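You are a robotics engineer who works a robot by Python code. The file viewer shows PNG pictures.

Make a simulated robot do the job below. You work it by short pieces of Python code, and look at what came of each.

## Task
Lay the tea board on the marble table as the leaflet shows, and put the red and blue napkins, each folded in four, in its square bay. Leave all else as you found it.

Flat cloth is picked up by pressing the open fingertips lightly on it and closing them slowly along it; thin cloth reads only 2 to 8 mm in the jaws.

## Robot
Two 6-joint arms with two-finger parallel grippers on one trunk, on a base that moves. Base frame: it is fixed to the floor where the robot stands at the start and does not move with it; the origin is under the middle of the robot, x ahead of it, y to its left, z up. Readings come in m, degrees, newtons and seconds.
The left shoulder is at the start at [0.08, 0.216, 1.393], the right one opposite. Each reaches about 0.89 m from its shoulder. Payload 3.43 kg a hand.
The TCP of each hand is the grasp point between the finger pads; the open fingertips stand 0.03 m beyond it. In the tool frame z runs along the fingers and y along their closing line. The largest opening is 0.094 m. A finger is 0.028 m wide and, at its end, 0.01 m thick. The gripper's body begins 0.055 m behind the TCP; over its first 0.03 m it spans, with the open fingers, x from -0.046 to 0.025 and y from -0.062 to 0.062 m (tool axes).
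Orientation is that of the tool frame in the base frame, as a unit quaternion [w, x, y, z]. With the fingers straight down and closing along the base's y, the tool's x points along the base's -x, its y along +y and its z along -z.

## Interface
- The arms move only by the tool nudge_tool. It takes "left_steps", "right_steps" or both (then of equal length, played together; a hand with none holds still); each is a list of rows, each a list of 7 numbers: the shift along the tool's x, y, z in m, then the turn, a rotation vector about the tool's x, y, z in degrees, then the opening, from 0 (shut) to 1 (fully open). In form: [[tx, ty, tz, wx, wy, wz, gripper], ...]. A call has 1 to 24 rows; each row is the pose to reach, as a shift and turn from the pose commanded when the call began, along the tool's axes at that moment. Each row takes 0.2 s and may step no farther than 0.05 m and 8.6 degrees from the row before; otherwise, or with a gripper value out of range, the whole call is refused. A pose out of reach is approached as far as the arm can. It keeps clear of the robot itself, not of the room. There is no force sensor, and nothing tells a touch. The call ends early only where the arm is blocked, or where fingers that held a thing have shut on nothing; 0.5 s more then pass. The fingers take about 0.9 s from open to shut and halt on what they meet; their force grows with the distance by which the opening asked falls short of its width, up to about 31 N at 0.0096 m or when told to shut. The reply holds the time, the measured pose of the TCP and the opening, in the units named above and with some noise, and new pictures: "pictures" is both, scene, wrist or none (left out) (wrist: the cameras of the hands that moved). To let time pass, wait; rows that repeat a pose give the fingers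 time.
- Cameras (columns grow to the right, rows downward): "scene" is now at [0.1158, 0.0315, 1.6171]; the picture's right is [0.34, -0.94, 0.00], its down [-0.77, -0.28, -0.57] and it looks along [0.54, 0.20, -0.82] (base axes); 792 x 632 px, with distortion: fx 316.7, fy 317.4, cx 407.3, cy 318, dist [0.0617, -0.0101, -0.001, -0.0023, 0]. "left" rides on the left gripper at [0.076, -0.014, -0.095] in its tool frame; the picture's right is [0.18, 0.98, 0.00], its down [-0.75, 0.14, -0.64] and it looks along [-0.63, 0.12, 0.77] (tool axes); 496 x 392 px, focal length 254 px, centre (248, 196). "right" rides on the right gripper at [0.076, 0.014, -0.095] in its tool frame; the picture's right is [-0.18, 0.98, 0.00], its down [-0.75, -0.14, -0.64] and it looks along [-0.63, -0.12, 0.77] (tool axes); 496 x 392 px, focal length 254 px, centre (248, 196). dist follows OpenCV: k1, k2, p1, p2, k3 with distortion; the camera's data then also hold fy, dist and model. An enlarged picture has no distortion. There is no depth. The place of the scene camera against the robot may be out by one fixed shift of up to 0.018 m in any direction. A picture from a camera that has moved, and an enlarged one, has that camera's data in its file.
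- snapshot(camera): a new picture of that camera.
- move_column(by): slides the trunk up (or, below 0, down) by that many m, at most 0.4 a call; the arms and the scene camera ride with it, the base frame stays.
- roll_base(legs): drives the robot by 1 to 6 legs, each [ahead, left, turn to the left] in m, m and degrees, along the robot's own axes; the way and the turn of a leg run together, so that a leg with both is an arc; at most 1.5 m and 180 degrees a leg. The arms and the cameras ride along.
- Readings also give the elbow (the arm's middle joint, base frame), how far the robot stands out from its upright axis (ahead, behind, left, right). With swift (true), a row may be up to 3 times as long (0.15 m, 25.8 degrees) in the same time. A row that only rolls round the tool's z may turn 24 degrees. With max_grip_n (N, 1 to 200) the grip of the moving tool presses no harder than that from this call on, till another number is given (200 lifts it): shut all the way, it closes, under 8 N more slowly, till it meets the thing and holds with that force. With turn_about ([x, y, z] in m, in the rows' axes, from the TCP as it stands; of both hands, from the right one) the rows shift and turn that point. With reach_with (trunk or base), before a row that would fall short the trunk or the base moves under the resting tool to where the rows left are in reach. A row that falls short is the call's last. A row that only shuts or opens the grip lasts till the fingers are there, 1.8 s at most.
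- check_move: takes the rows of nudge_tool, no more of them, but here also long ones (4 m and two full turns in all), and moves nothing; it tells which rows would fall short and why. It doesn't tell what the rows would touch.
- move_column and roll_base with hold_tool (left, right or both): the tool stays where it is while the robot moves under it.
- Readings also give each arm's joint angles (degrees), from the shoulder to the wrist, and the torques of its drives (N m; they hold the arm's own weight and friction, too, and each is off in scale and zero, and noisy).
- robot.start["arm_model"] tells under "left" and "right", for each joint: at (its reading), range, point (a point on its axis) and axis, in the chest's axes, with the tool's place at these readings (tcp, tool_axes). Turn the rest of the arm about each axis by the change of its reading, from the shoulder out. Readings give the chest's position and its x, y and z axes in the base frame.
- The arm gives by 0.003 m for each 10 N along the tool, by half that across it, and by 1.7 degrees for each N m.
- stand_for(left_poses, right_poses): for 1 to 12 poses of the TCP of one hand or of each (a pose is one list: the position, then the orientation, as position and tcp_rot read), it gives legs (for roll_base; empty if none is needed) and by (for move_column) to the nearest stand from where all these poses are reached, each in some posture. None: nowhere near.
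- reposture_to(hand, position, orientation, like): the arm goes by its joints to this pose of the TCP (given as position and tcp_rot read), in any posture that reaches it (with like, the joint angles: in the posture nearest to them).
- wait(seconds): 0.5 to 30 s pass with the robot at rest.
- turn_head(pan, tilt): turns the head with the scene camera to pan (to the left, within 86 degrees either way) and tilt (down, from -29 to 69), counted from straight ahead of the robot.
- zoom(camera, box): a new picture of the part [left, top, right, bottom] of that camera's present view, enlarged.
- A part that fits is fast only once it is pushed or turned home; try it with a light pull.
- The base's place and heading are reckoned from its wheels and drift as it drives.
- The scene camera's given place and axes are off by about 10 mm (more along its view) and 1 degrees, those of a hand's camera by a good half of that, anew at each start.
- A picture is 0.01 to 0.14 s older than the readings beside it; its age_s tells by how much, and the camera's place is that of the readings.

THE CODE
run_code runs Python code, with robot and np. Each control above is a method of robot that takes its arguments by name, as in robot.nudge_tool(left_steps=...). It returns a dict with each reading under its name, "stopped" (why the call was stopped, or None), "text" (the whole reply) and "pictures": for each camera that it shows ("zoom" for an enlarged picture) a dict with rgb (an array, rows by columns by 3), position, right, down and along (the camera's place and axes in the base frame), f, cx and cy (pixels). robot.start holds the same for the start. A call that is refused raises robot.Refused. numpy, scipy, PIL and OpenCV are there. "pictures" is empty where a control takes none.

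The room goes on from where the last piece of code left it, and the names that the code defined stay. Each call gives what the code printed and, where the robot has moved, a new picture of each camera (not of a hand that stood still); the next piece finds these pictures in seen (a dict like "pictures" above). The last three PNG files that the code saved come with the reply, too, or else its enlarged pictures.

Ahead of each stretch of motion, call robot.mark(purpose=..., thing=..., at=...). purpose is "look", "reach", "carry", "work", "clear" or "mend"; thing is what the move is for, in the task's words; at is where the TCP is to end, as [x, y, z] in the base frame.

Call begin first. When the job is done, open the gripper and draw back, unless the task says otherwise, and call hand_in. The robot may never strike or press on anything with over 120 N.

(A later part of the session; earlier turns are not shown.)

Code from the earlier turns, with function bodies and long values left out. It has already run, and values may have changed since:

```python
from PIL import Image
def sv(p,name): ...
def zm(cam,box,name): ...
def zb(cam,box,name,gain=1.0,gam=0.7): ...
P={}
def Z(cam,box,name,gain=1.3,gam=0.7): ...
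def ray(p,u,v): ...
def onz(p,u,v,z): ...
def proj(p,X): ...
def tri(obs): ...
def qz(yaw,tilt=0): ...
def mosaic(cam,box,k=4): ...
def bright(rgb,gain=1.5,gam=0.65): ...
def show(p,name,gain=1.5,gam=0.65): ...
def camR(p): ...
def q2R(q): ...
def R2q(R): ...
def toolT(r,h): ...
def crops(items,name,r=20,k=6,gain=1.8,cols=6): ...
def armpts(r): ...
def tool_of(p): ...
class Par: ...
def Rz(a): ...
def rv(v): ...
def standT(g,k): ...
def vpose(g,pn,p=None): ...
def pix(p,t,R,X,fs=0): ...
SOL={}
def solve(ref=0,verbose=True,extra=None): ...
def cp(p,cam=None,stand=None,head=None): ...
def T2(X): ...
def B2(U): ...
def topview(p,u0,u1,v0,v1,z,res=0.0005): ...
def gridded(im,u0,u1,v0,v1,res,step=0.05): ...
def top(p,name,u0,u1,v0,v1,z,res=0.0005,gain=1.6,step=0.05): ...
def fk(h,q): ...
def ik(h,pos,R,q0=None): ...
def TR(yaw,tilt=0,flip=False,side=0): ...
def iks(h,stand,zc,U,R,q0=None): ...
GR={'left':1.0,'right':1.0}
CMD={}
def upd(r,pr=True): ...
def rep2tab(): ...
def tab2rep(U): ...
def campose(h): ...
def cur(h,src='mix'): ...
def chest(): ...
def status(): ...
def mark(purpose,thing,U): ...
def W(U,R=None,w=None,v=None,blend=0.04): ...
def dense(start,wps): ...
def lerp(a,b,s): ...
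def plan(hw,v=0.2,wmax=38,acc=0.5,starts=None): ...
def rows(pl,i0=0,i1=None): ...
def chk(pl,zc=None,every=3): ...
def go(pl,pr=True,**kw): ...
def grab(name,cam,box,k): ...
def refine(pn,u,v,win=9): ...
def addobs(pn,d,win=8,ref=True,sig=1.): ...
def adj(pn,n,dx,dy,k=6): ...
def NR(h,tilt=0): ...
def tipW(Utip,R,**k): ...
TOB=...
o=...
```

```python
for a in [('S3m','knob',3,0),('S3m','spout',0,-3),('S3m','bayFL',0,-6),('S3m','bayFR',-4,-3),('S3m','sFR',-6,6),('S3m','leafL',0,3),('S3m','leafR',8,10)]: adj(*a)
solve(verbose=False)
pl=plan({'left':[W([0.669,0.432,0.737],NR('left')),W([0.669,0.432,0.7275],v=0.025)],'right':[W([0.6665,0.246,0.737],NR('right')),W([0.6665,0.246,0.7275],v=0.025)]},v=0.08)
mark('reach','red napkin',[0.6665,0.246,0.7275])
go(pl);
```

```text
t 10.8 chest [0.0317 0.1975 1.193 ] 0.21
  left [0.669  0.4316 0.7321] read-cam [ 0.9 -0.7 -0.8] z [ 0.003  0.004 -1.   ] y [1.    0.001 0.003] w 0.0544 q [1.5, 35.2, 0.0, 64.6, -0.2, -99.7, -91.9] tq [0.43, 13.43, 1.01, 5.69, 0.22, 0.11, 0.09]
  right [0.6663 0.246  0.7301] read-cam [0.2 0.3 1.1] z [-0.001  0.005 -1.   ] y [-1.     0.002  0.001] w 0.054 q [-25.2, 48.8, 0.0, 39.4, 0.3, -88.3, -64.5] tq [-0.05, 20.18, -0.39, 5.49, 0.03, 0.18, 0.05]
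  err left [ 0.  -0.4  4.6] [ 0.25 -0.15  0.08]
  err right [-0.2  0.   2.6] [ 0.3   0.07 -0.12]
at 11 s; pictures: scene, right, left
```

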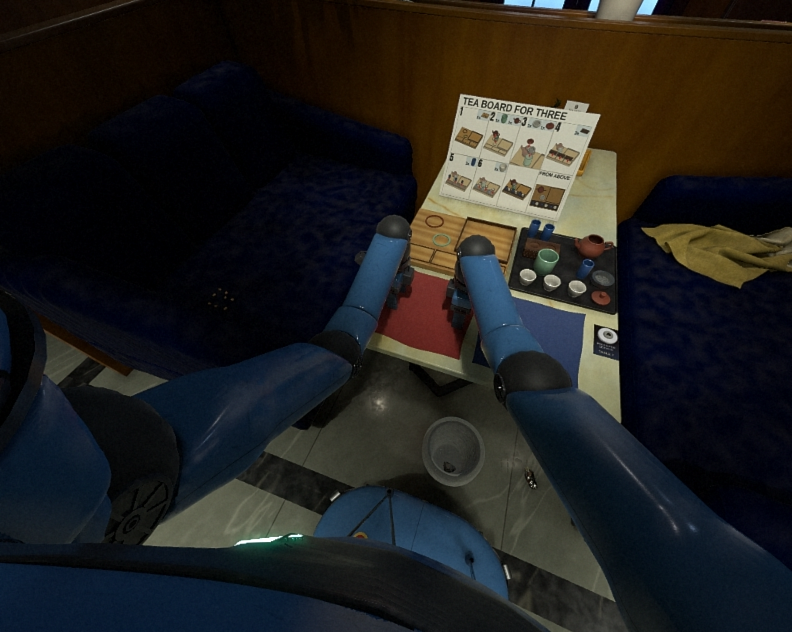

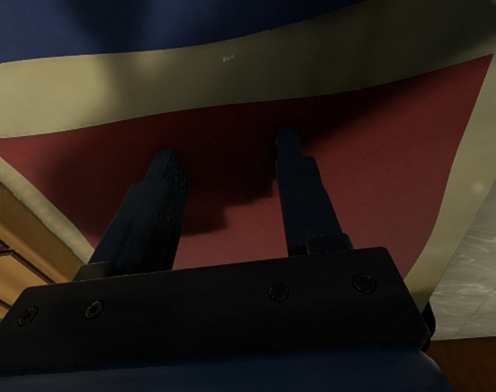

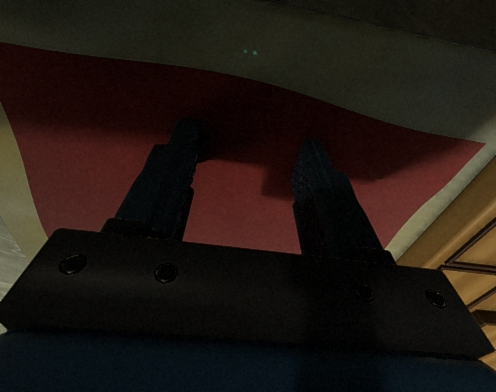

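```python
def grip(ws,hands,pr=True,**kw):
    r=upd(robot.nudge_tool(**{h+'_steps':[[0,0,0,0,0,0,float(np.clip(w/0.094,0,1))] for w in ws] for h in hands},**kw),pr)
    for h in hands: GR[h]=float(np.clip(ws[-1]/0.094,0,1))
    return r
mark('work','red napkin',[0.6665,0.246,0.7275])
grip([0.048,0.041,0.034,0.027,0.020,0.013,0.0,0.0],['left','right'])
Z('right',[100,20,400,257],'a',2.5); Z('left',[100,20,400,257],'b',3.5); Z('scene',[360,260,500,372],'c',2)
```

```text
t 24.5 chest [0.0317 0.1971 1.1928] 0.21
  left [0.6693 0.4314 0.7321] read-cam [ 0.9 -0.8 -0.8] z [ 0.003  0.    -1.   ] y [ 1.    -0.002  0.003] w 0.0029 q [1.6, 35.2, 0.0, 64.5, 0.0, -99.7, -92.1] tq [2.49, 13.98, 1.02, 5.69, -0.35, 0.48, 0.07]
  right [0.6663 0.2464 0.7301] read-cam [0.4 0.2 1.2] z [ 0.005  0.005 -1.   ] y [-1.    -0.003 -0.005] w 0.0022 q [-25.3, 48.5, 0.0, 40.1, 0.1, -88.3, -64.7] tq [-0.2, 19.94, -0.32, 4.89, 0.07, -0.23, 0.09]
at 25 s; pictures: scene, right, left, a.png, b.png, c.png
```

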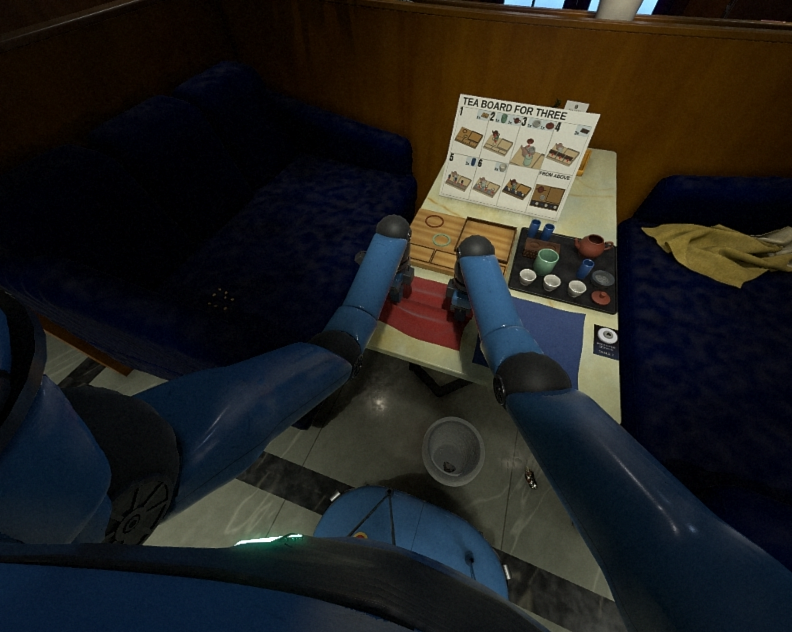

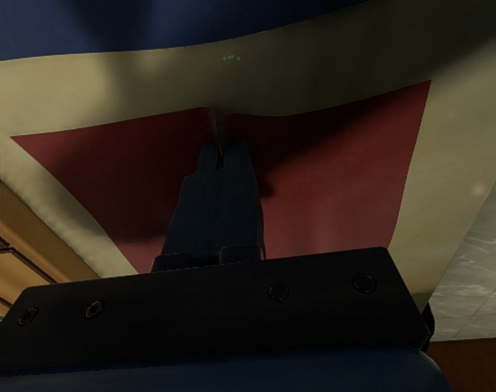

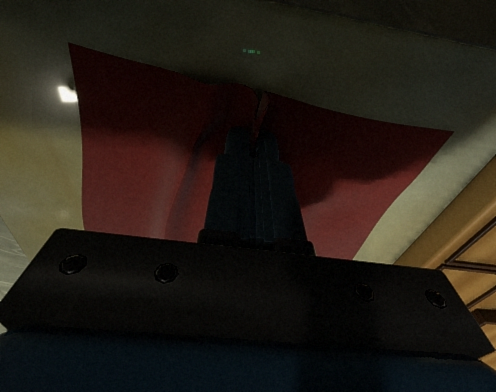

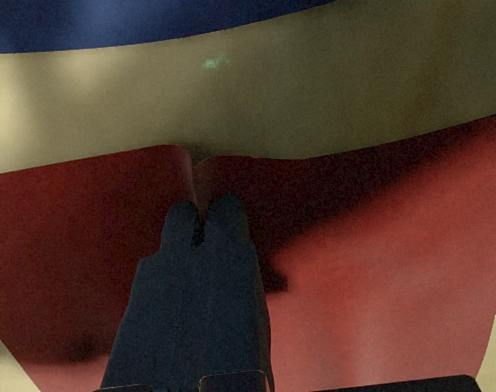

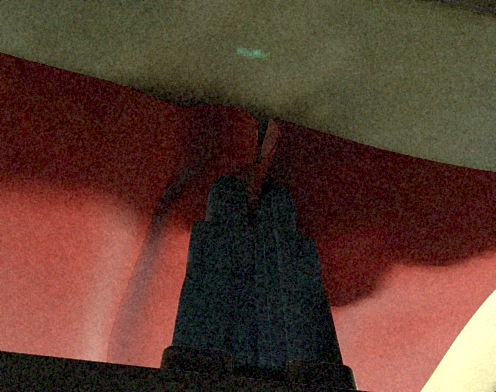

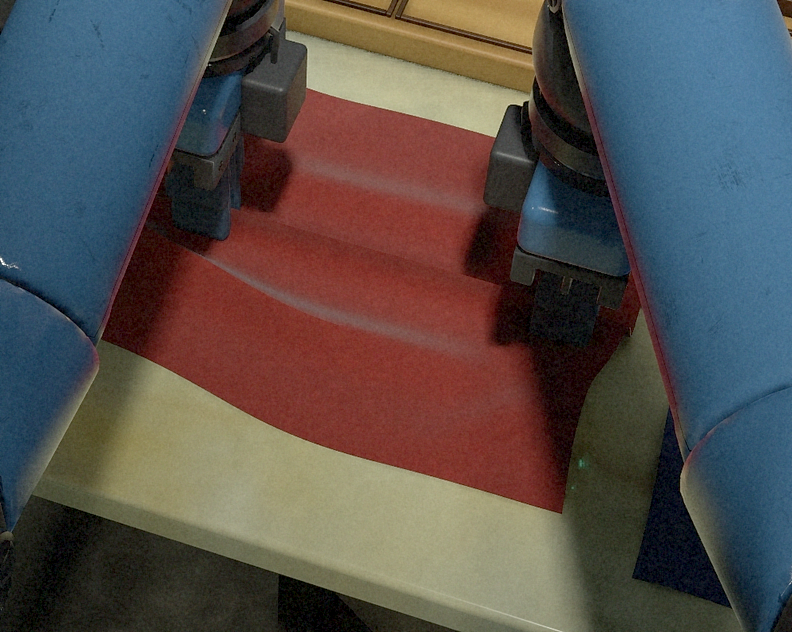

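```python
def snap(cam,box=None,k=2,name=None):
    box=box or ([0,0,496,290] if cam!='scene' else [300,150,680,420])
    return cp(grab(name or 'tmp',cam,box,k))
a=top(snap('right'),None,0.5,0.83,0.15,0.52,0.6995,0.0006,2.5); b=top(snap('left'),None,0.5,0.83,0.15,0.52,0.6995,0.0006,3.5)
Image.fromarray(np.hstack([b,a])).save('t1.png')
```

```text
at 25 s; pictures: t1.png
```

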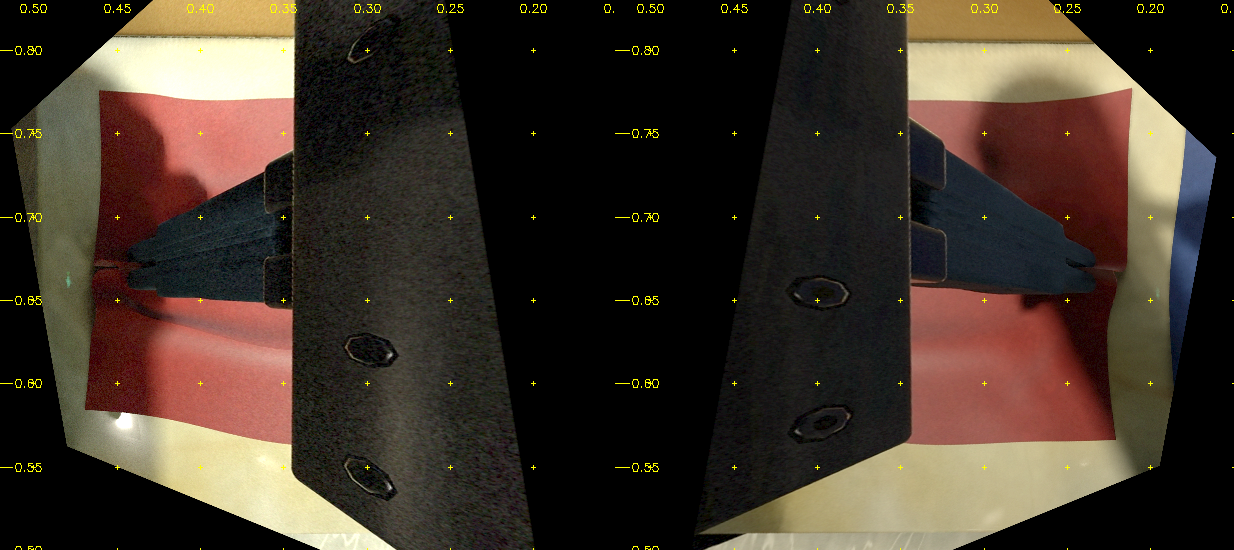

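```python
def both(vl,vr,seq):
    return {h:[tipW([u,vv,z],NR(h,t),**k) for u,z,t,k in seq] for h,vv in (('left',vl),('right',vr))}
def cmdstart(hs): return {h:CMD[h] for h in hs}
seq=[(0.668,0.74,0,dict(v=0.08,blend=0.03)),(0.69,0.79,3,dict(blend=0.03)),(0.728,0.822,8,{})]
pl=plan(both(0.432,0.246,seq),v=0.10,acc=0.3,starts=cmdstart(['left','right']))
chk(pl)
mark('work','red napkin',pl['path']['right'][-1][0])
go(pl)
Z('scene',[350,230,510,358],'c',2)
```

```text
left 10 rows
   2 [0.669 0.432 0.763] [2, 36, 0, 69, 0, -105, -92] 0.0 elbow [0.353 0.421 0.921]
   5 [0.688 0.432 0.814] [2, 39, 0, 72, 0, -109, -92] 0.0 elbow [0.369 0.422 0.936]
   8 [0.721 0.432 0.849] [2, 44, 0, 70, 0, -106, -92] 0.0 elbow [0.389 0.422 0.958]
   9 [0.724 0.432 0.852] [2, 44, 0, 70, 0, -106, -92] 0.0 elbow [0.39  0.422 0.96 ]
right 10 rows
   2 [0.669 0.246 0.763] [-25, 49, 0, 46, 0, -94, -65] 0.0 elbow [0.38  0.109 0.981]
   5 [0.688 0.246 0.814] [-25, 51, 0, 50, -1, -98, -65] 0.0 elbow [0.389 0.111 0.994]
   8 [0.721 0.246 0.849] [-24, 56, 0, 47, -3, -95, -66] 0.0 elbow [0.404 0.114 1.02 ]
   9 [0.724 0.246 0.852] [-24, 56, 0, 46, -3, -95, -66] 0.0 elbow [0.406 0.115 1.023]
every row is in reach
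t 27.0 chest [0.0336 0.1978 1.1927] 0.21
  left [0.7242 0.4316 0.8509] read-cam [ 0.9 -0.8 -0.8] z [ 0.139  0.    -0.99 ] y [ 0.99  -0.003  0.139] w 0.0022 q [1.5, 44.1, 0.0, 69.8, 0.2, -106.0, -92.0] tq [1.52, 19.83, 0.8, 8.87, -0.28, 0.37, 0.04]
  right [0.7243 0.2464 0.8513] read-cam [ 0.1 -0.1  1.3] z [ 0.136  0.003 -0.991] y [-0.991 -0.005 -0.136] w 0.0022 q [-24.1, 56.0, 0.0, 46.9, -3.2, -95.7, -66.5] tq [0.08, 25.19, -0.26, 7.04, -0.35, -0.11, 0.11]
  err left [ 0.3 -0.3 -1. ] [ 0.05  0.04 -0.15]
  err right [ 0.5  0.4 -0.5] [0.13 0.17 0.3 ]
at 28 s; pictures: scene, right, left, c.png
```

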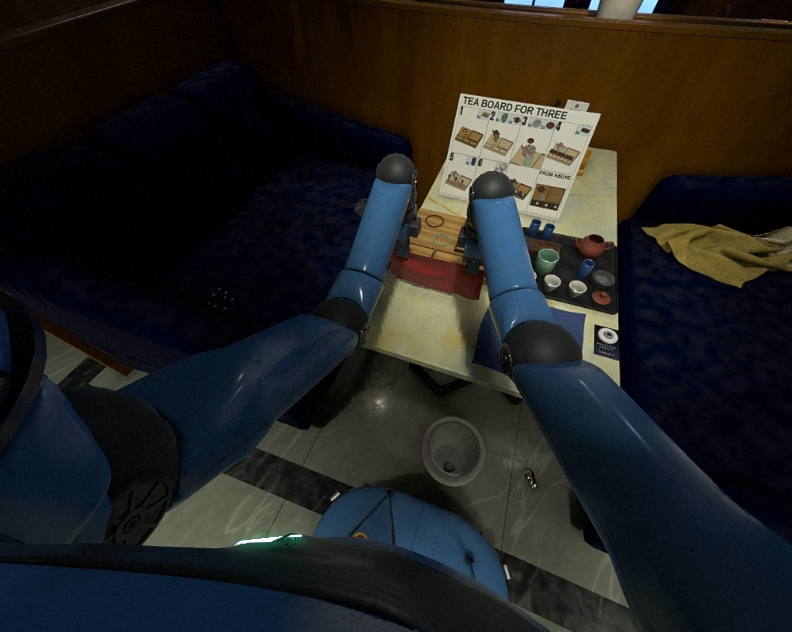

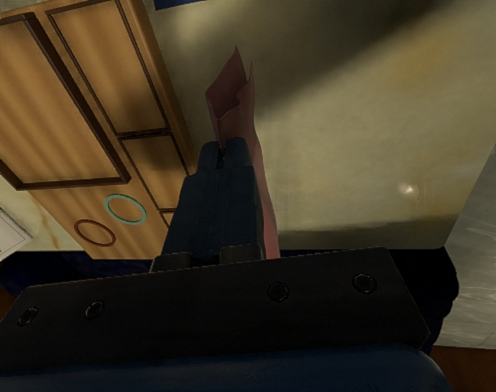

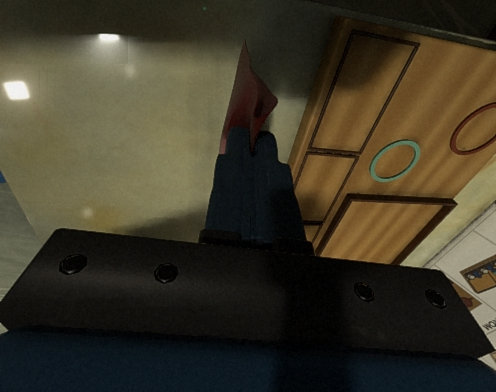

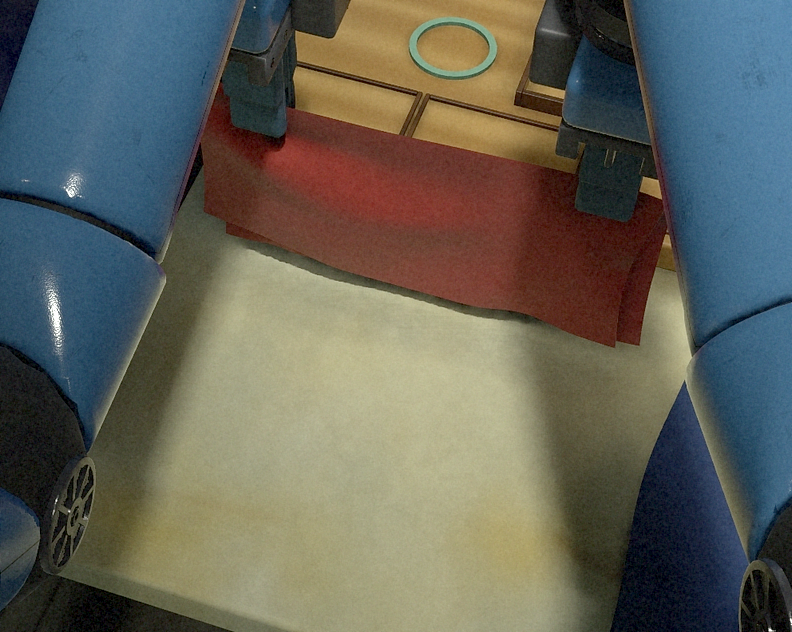

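```python
seq=[(0.69,0.797,17,dict(blend=0.03)),(0.645,0.755,31,dict(blend=0.03)),(0.600,0.718,45,{})]
pl=plan(both(0.432,0.246,seq),v=0.09,acc=0.3,starts=cmdstart(['left','right']))
chk(pl)
mark('work','red napkin',pl['path']['right'][-1][0])
go(pl)
Z('scene',[340,250,500,378],'c',2)
```

```text
left 13 rows
   2 [0.693 0.432 0.832] [2, 34, 0, 85, 1, -104, -92] 0.0 elbow [0.344 0.422 0.912]
   5 [0.654 0.432 0.802] [2, 20, 0, 99, 1, -95, -92] 0.0 elbow [0.273 0.42  0.866]
   8 [0.615 0.432 0.769] [2, 7, 0, 108, 2, -80, -92] 0.0 elbow [0.195 0.418 0.838]
   11 [0.582 0.432 0.741] [3, -4, 0, 111, 3, -63, -93] 0.0 elbow [0.125 0.414 0.829]
   12 [0.579 0.432 0.739] [3, -5, 0, 111, 3, -62, -94] 0.0 elbow [0.119 0.414 0.829]
right 13 rows
   2 [0.693 0.246 0.832] [-26, 44, 0, 66, -7, -97, -65] 0.0 elbow [0.363 0.107 0.957]
   5 [0.654 0.246 0.802] [-30, 31, 0, 82, -12, -91, -62] 0.0 elbow [0.302 0.092 0.901]
   8 [0.615 0.246 0.769] [-34, 19, 0, 91, -19, -81, -57] 0.0 elbow [0.242 0.07  0.863]
   11 [0.582 0.246 0.741] [-39, 10, 0, 94, -28, -70, -50] 0.0 elbow [0.193 0.046 0.843]
   12 [0.579 0.246 0.739] [-39, 10, 0, 95, -29, -69, -49] 0.0 elbow [0.189 0.044 0.842]
every row is in reach
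t 30.8 chest [0.0333 0.1978 1.1927] 0.21
  left [0.5781 0.4323 0.7382] read-cam [ 0.9 -0.8 -0.9] z [ 0.708 -0.003 -0.707] y [0.707 0.    0.708] w 0.0022 q [3.1, -4.7, 0.0, 111.1, 2.9, -61.4, -93.9] tq [0.74, 7.58, 0.57, 9.7, -0.22, 1.08, 0.11]
  right [0.5785 0.2465 0.7392] read-cam [0.1 0.1 1.3] z [ 0.707  0.007 -0.708] y [-0.708 -0.002 -0.707] w 0.0022 q [-39.2, 9.7, 0.0, 94.9, -28.4, -69.3, -49.2] tq [0.6, 13.55, -0.32, 7.11, -0.68, 0.32, 0.06]
  err left [-0.6  0.3 -1. ] [-0.14 -0.05 -0.13]
  err right [-0.3  0.5 -0. ] [0.22 0.03 0.37]
at 31 s; pictures: scene, right, left, c.png
```

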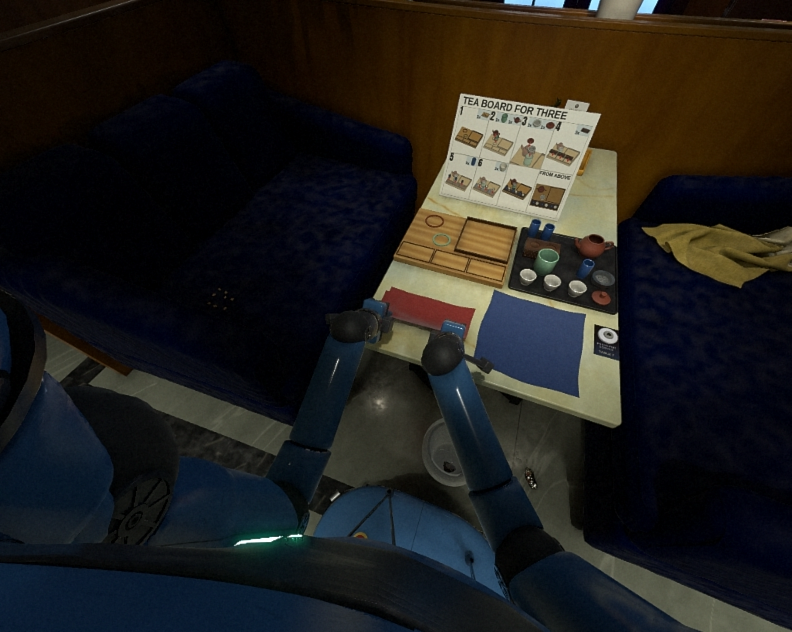

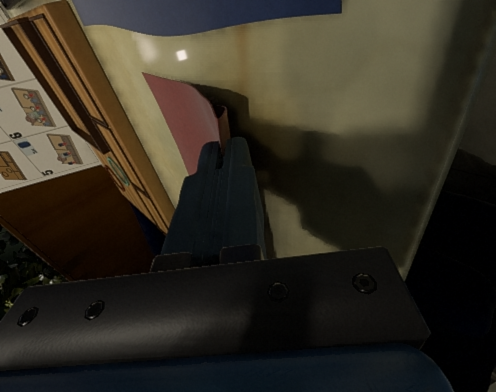

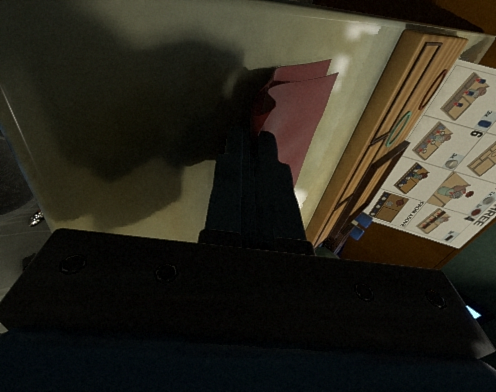

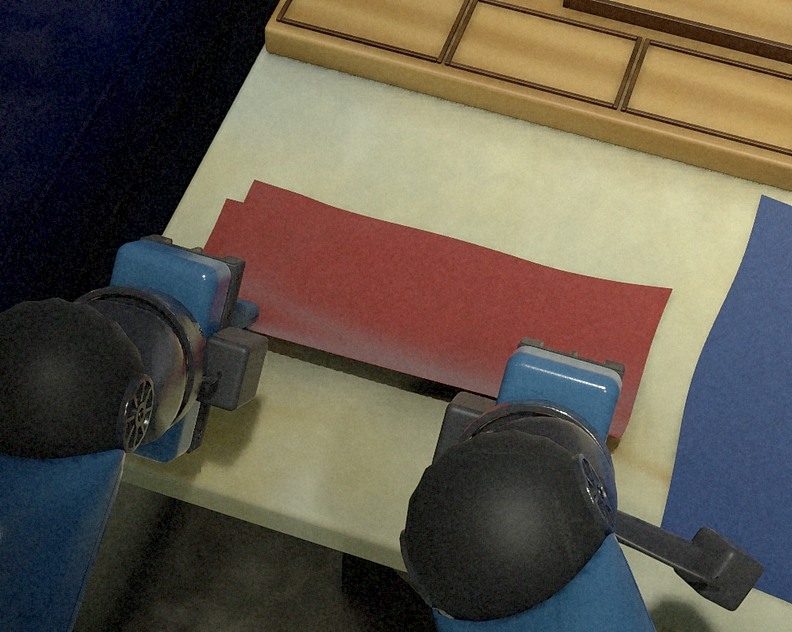

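```python
mark('clear','red napkin',[0.545,0.246,0.765])
def pre(pl,ws):
    for h in pl['path']:
        t,R,_=pl['start'][h]; pl['path'][h]=[(t,R,w) for w in ws]+pl['path'][h]
    return pl
GR['left']=GR['right']=0.018/0.094
hw={}
for h,v0,v1,u1 in (('left',0.432,0.153,0.672),('right',0.246,-0.031,0.669)):
    hw[h]=[tipW([0.562,v0,0.734],NR(h,42),v=0.08,blend=0.02),tipW([0.555,v0+(v1-v0)*0.1,0.775],NR(h,33),w=0.03,blend=0.04),tipW([0.64,v0+(v1-v0)*0.85,0.77],NR(h,6),w=0.055,blend=0.05),tipW([u1,v1,0.73],NR(h,0),w=0.055)]
pl=pre(plan(hw,v=0.17,starts=cmdstart(['left','right'])),[0.018])
chk(pl)
go(pl)
Z('scene',[350,250,510,378],'c',2)
```

```text
left 15 rows
   2 [0.556 0.432 0.75 ] [3, -7, 0, 117, 3, -67, -93] 0.0 elbow [0.105 0.413 0.829]
   5 [0.553 0.373 0.8  ] [-7, 4, 0, 120, -3, -95, -84] 0.0 elbow [0.171 0.407 0.833]
   8 [0.596 0.282 0.8  ] [-18, 19, 0, 102, -5, -105, -75] 0.0 elbow [0.258 0.368 0.862]
   11 [0.641 0.193 0.792] [-24, 36, 0, 74, -2, -105, -67] 0.0 elbow [0.336 0.316 0.922]
   14 [0.672 0.153 0.76 ] [-25, 49, 0, 44, 0, -93, -65] 0.0 elbow [0.383 0.288 0.984]
right 15 rows
   2 [0.556 0.246 0.75 ] [-41, 8, 0, 100, -28, -74, -49] 0.0 elbow [0.179 0.039 0.839]
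   5 [0.553 0.188 0.8  ] [-31, 11, 0, 110, -15, -96, -64] 0.0 elbow [0.205 0.038 0.845]
   8 [0.596 0.097 0.8  ] [-15, 18, 0, 104, -5, -105, -77] 0.0 elbow [0.256 0.021 0.86 ]
   11 [0.64  0.008 0.792] [-3, 28, 0, 87, 0, -110, -87] 0.0 elbow [ 0.319 -0.007  0.892]
   14 [ 0.669 -0.031  0.76 ] [2, 35, 0, 70, 0, -105, -91] 0.0 elbow [ 0.353 -0.023  0.918]
every row is in reach
t 35.2 chest [0.0336 0.1976 1.1927] 0.21
  left [0.6707 0.1528 0.7592] read-cam [ 0.8 -0.8 -0.9] z [-0.002 -0.    -1.   ] y [ 1.    -0.003 -0.002] w 0.0544 q [-25.3, 49.1, 0.0, 43.9, 0.0, -93.2, -65.3] tq [0.55, 20.84, 0.83, 8.61, 0.03, 0.06, 0.11]
  right [ 0.6705 -0.0301  0.7595] read-cam [0.1 0.2 1.1] z [ 0.001  0.003 -1.   ] y [-1.    -0.002 -0.001] w 0.0551 q [1.5, 35.4, 0.0, 69.7, 0.1, -105.1, -91.4] tq [-0.54, 19.99, -0.33, 6.78, -0.01, -0.14, 0.1]
  err left [-1.3 -0.2 -0.8] [-0.    0.11 -0.16]
  err right [ 1.5  0.9 -0.5] [ 0.18 -0.04  0.12]
at 35 s; pictures: scene, right, left, c.png
```

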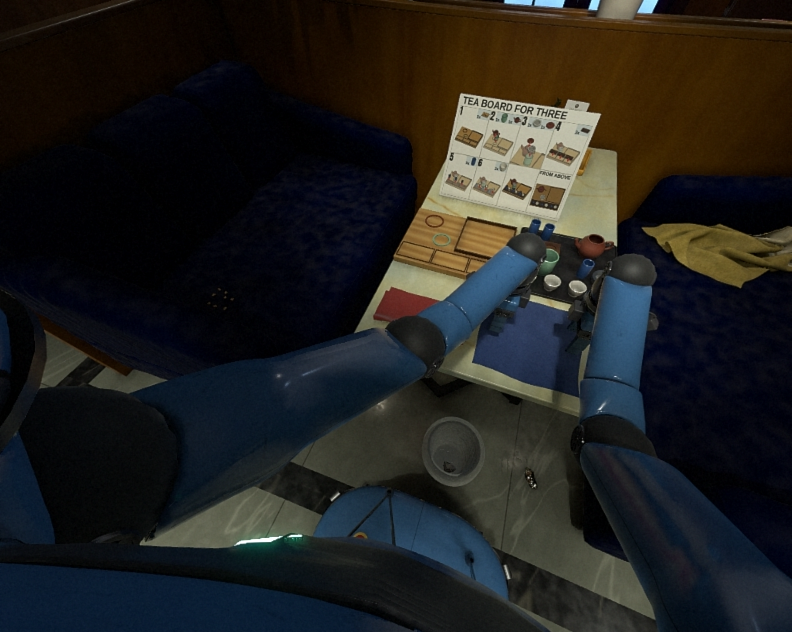

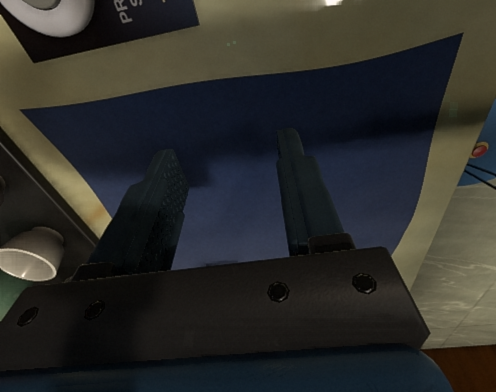

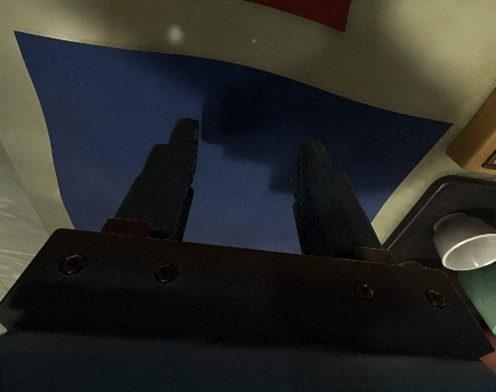

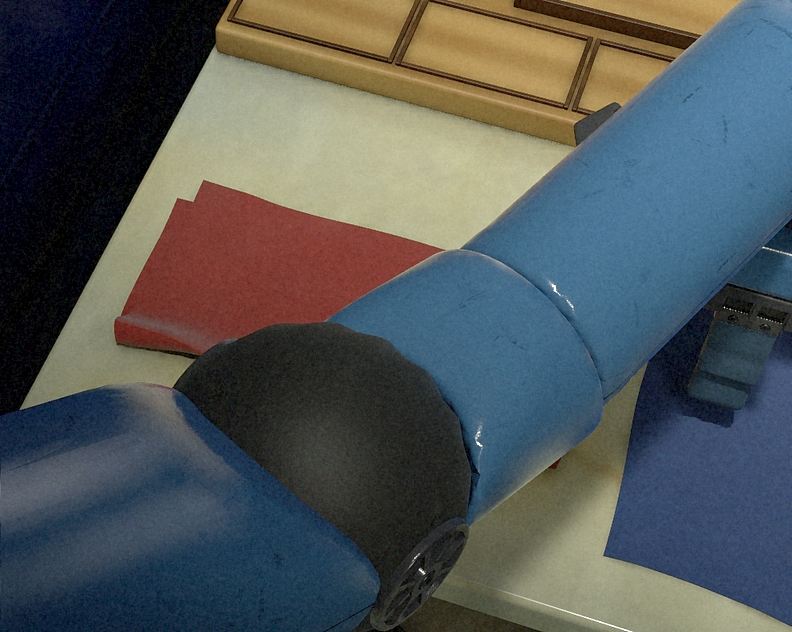

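```python
grab('R4m','right',[0,0,496,290],3); grab('L4m','left',[0,0,496,290],3)
o=addobs('R4m',dict(blueFR=None,blueNR=None,cardFL=None,cardNL=None),win=12,sig=1.5)+addobs('L4m',dict(blueNL=None,blueFL=None),win=12,sig=1.5)
crops(o,'c1')
pl=plan({'left':[W([0.672,0.153,0.738],NR('left')),W([0.672,0.153,0.7298],v=0.025)],'right':[W([0.669,-0.031,0.736],NR('right')),W([0.669,-0.031,0.7278],v=0.025)]},v=0.08)
ws=[0.055,0.049,0.043,0.037,0.031,0.025,0.019,0.013,0.0,0.0]
for h in pl['path']:
    t,R,_=pl['path'][h][-1]; pl['path'][h]+=[(t-[0,0,0.00012*(i+1)],R,w) for i,w in enumerate(ws)]
mark('work','blue napkin',[0.669,-0.031,0.7275])
go(pl)
a=top(snap('right'),None,0.5,0.83,-0.13,0.24,0.6995,0.0006,2.5); b=top(snap('left'),None,0.5,0.83,-0.13,0.24,0.6995,0.0006,3.5)
Image.fromarray(np.hstack([b,a])).save('t1.png')
```

```text
t 55.0 chest [0.0319 0.198  1.1928] 0.2
  left [0.6735 0.1523 0.7357] read-cam [ 0.9 -0.8 -0.9] z [ 0.008 -0.011 -1.   ] y [1.    0.006 0.008] w 0.0022 q [-25.1, 50.5, 0.0, 36.8, 0.4, -86.7, -65.0] tq [0.54, 14.48, 0.77, 4.41, 0.04, -0.6, 0.03]
  right [ 0.6688 -0.0305  0.73  ] read-cam [0.2 0.3 1.1] z [ 0.005 -0.003 -1.   ] y [-1.    -0.003 -0.005] w 0.0018 q [1.4, 34.6, 0.0, 65.6, -0.2, -100.0, -91.5] tq [-0.23, 17.43, -0.33, 4.68, -0.01, -0.12, 0.06]
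  err left [ 1.5 -0.7  7.1] [-0.65 -0.46  0.37]
  err right [-0.2  0.5  3.4] [-0.17 -0.27  0.18]
at 55 s; pictures: scene, right, left, c1.png, t1.png
```

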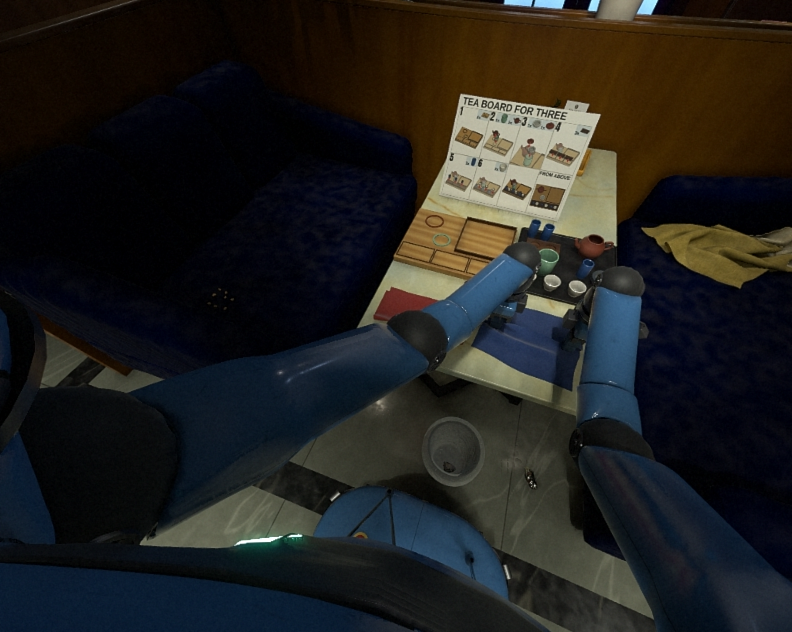

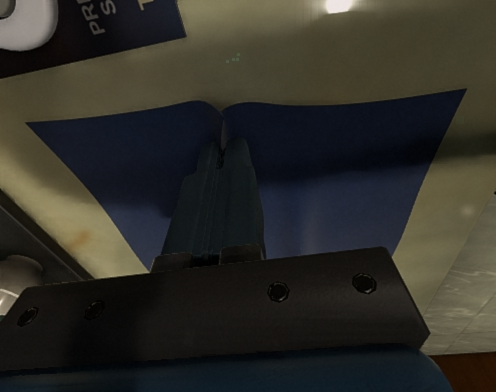

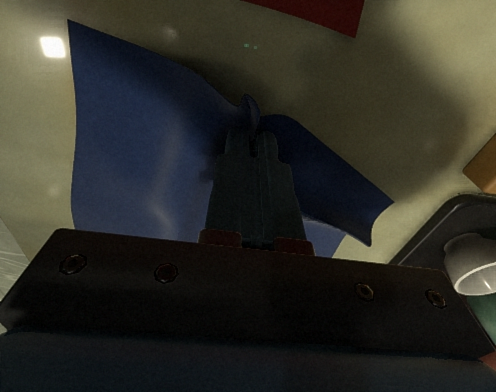

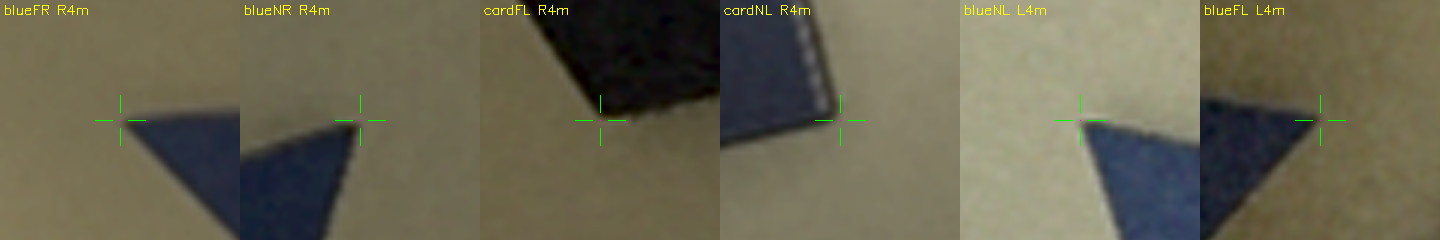

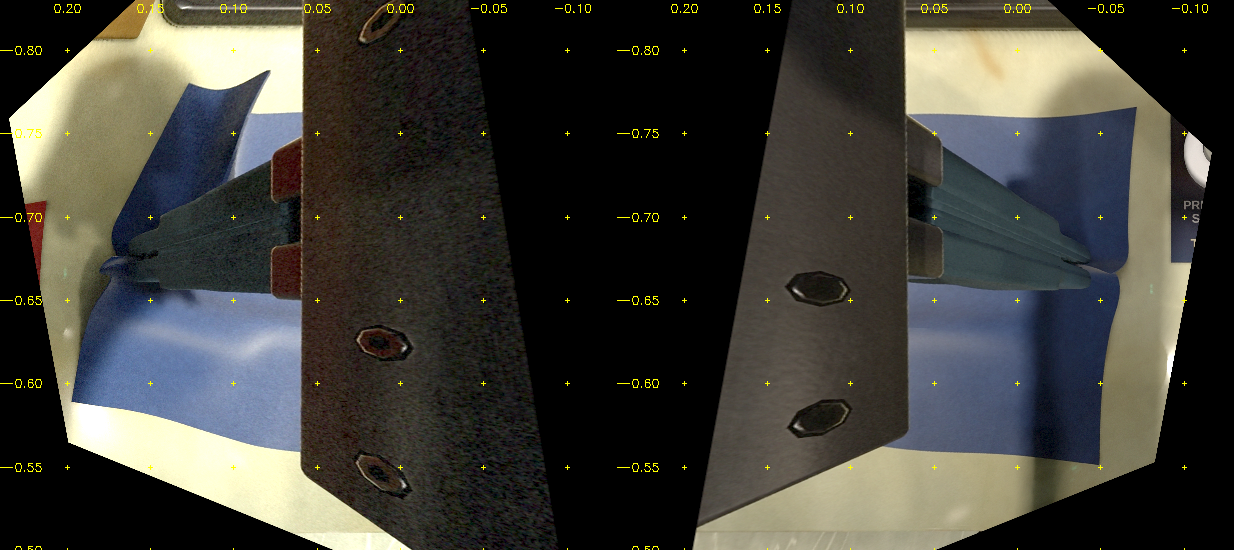

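```python
grab('tmp','left',[120,40,440,290],4); show(P['tmp'],'a',5,0.65)
Z('scene',[460,280,580,376],'c',2.5)
```

```text
at 55 s; pictures: a.png, c.png
```

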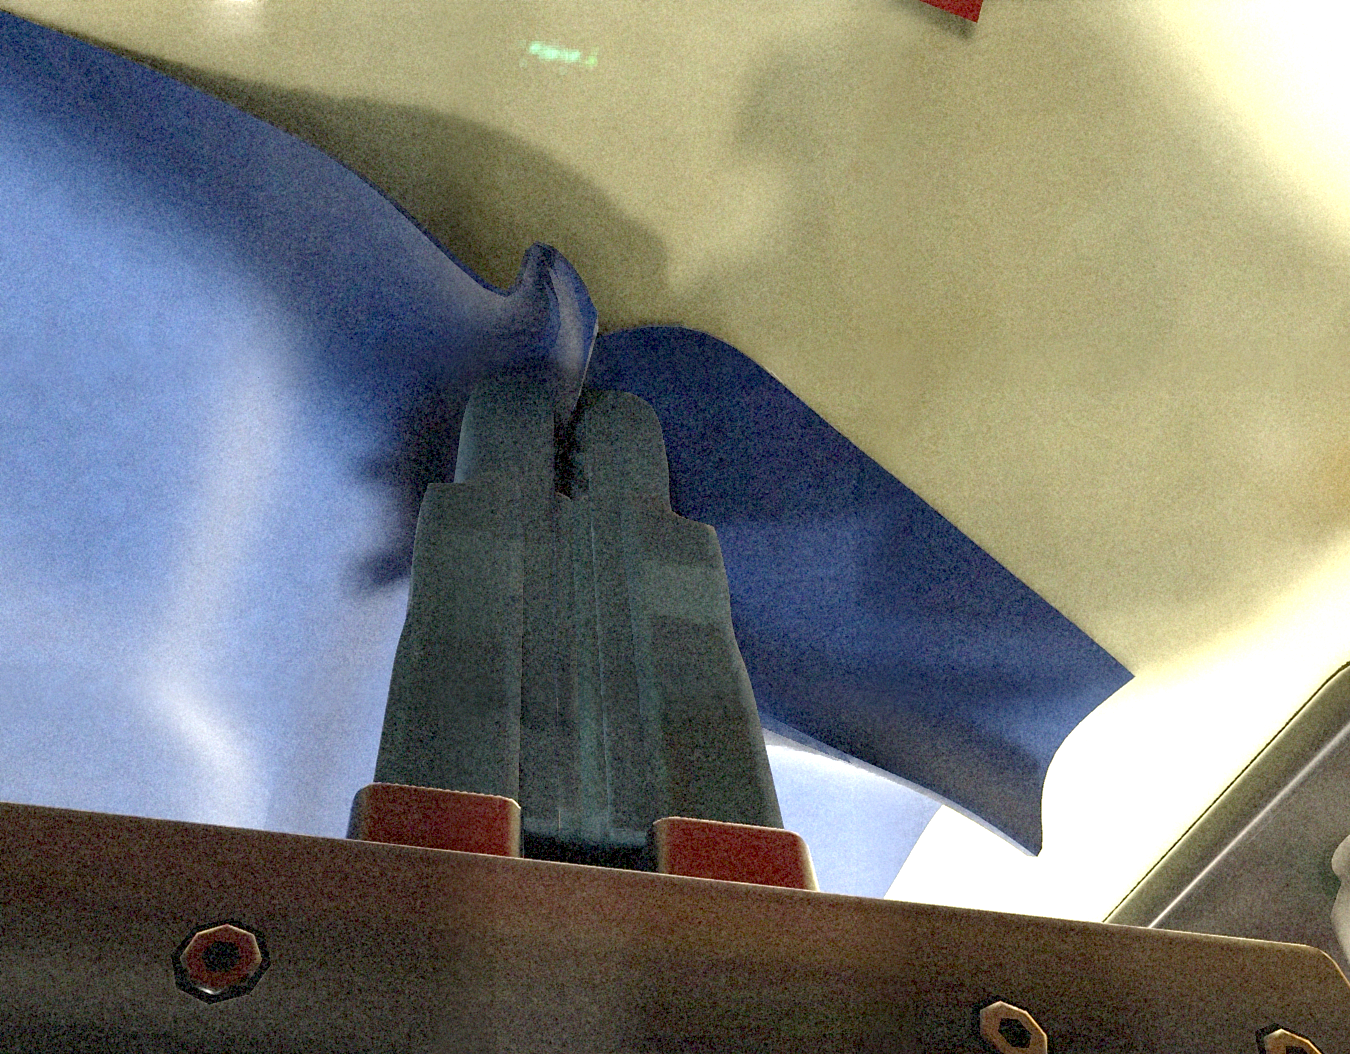

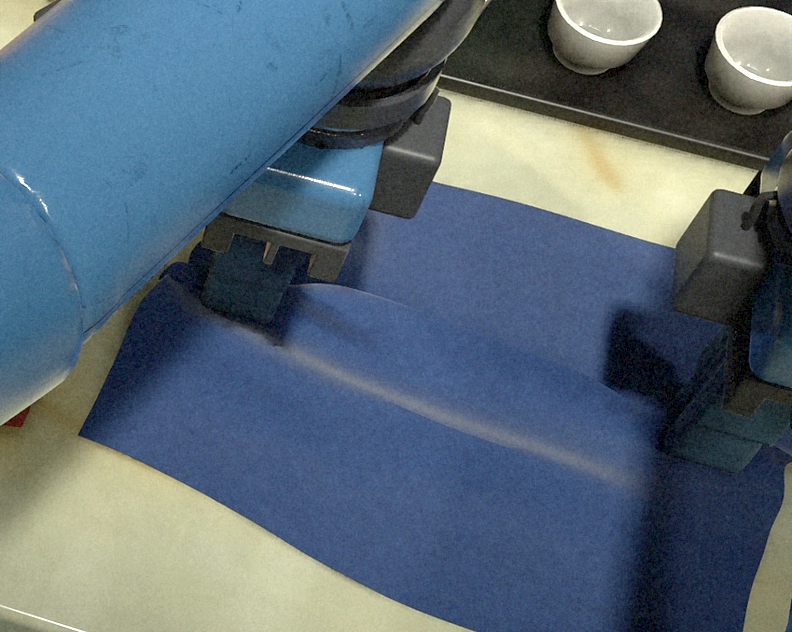

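```python
seq=[(0.670,0.74,0,dict(v=0.08,blend=0.03)),(0.69,0.79,3,dict(blend=0.03)),(0.728,0.824,8,{})]
pl=plan(both(0.154,-0.031,seq),v=0.10,acc=0.3,starts=cmdstart(['left','right']))
print(robot.check_move(**rows(pl))['text'])
mark('work','blue napkin',pl['path']['right'][-1][0])
go(pl)
Z('scene',[460,250,620,378],'c',2.5); Z('left',[130,0,380,198],'b',4); Z('right',[110,0,360,198],'a',3)
```

```text
every row is in reach
t 57.5 chest [0.0335 0.1978 1.1927] 0.21
  left [0.723  0.1546 0.8542] read-cam [ 0.6 -0.7 -1.3] z [ 0.143 -0.005 -0.99 ] y [0.99  0.006 0.143] w 0.0022 q [-24.2, 55.3, 0.0, 48.3, -3.1, -96.0, -66.5] tq [1.28, 22.91, 0.86, 8.32, -0.09, 0.24, 0.07]
  right [ 0.7236 -0.0308  0.8535] read-cam [0.3 0.4 1.4] z [ 0.141 -0.001 -0.99 ] y [-0.99  -0.005 -0.141] w 0.0018 q [1.4, 43.8, 0.0, 71.3, 0.0, -107.0, -91.5] tq [0.16, 22.4, -0.31, 6.79, -0.07, 0.18, 0.03]
  err left [-0.8  0.5  0.4] [-0.33 -0.2   0.28]
  err right [-0.2  0.1 -0.3] [-0.11 -0.08  0.25]
at 58 s; pictures: scene, right, left, c.png, b.png, a.png
```

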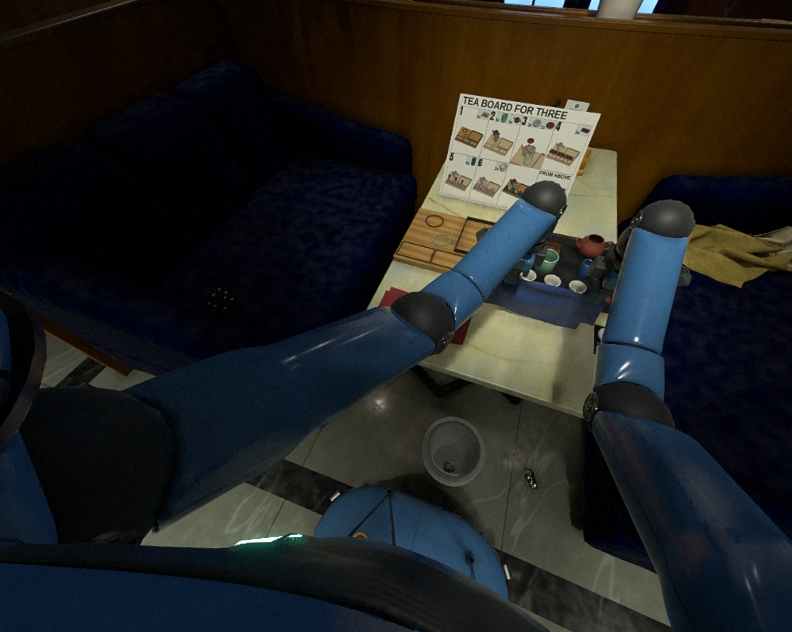

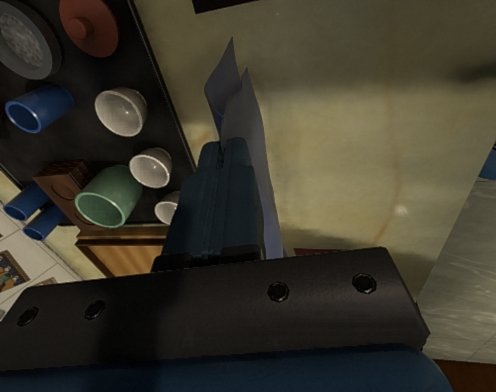

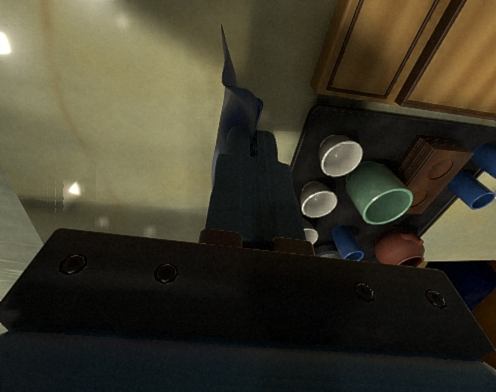

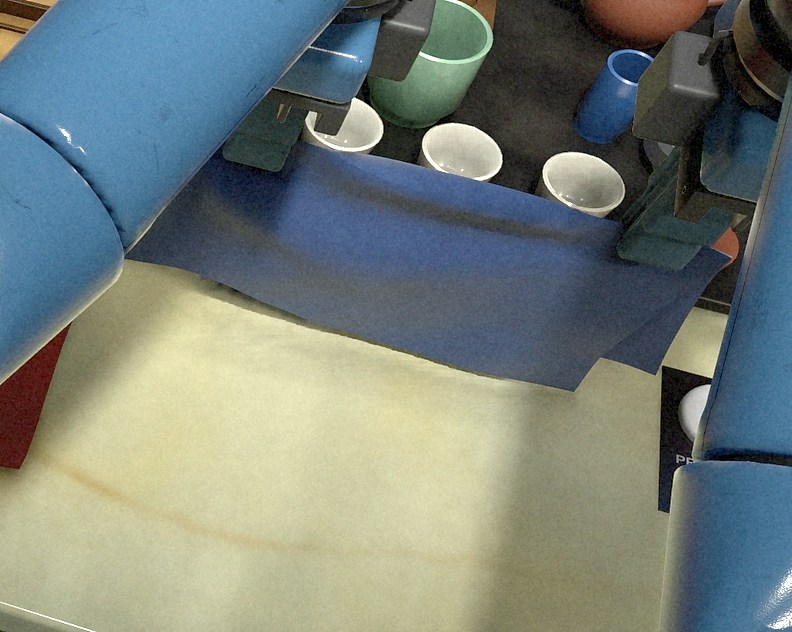

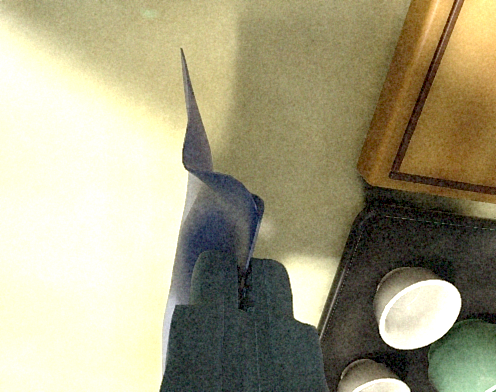

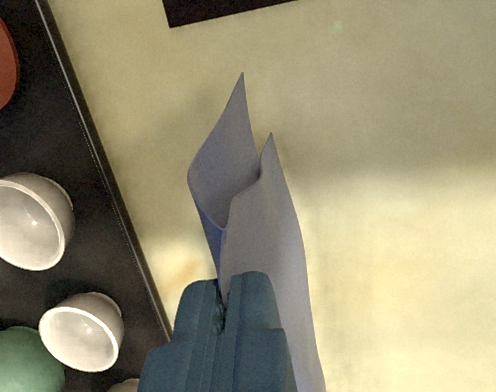

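```python
seq=[(0.69,0.799,17,dict(blend=0.03)),(0.645,0.756,31,dict(blend=0.03)),(0.600,0.718,45,{})]
pl=plan(both(0.154,-0.031,seq),v=0.09,acc=0.3,starts=cmdstart(['left','right']))
print(robot.check_move(**rows(pl))['text'])
mark('work','blue napkin',pl['path']['right'][-1][0])
go(pl)
Z('scene',[450,270,610,398],'c',2.5); Z('left',[150,0,400,198],'b',4); Z('right',[80,0,330,198],'a',3)
```

```text
every row is in reach
t 61.4 chest [0.0336 0.1977 1.1927] 0.21
  left [0.5785 0.1548 0.7393] read-cam [ 0.8 -0.8 -0.7] z [ 0.709 -0.002 -0.705] y [0.705 0.003 0.709] w 0.0022 q [-39.1, 9.4, 0.0, 94.8, -28.4, -68.6, -49.3] tq [0.98, 11.89, 0.67, 8.46, -0.5, 0.67, 0.06]
  right [ 0.5784 -0.0308  0.7392] read-cam [0.2 0.3 1.2] z [ 0.705  0.004 -0.709] y [-0.709 -0.001 -0.705] w 0.0018 q [2.6, -4.9, 0.0, 112.0, 2.1, -62.2, -92.8] tq [0.05, 9.08, -0.31, 7.8, -0.01, 0.67, 0.06]
  err left [-0.2  0.8  0.1] [-0.19 -0.19  0.03]
  err right [-0.3  0.2 -0. ] [0.15 0.16 0.21]
at 61 s; pictures: scene, right, left, c.png, b.png, a.png
```

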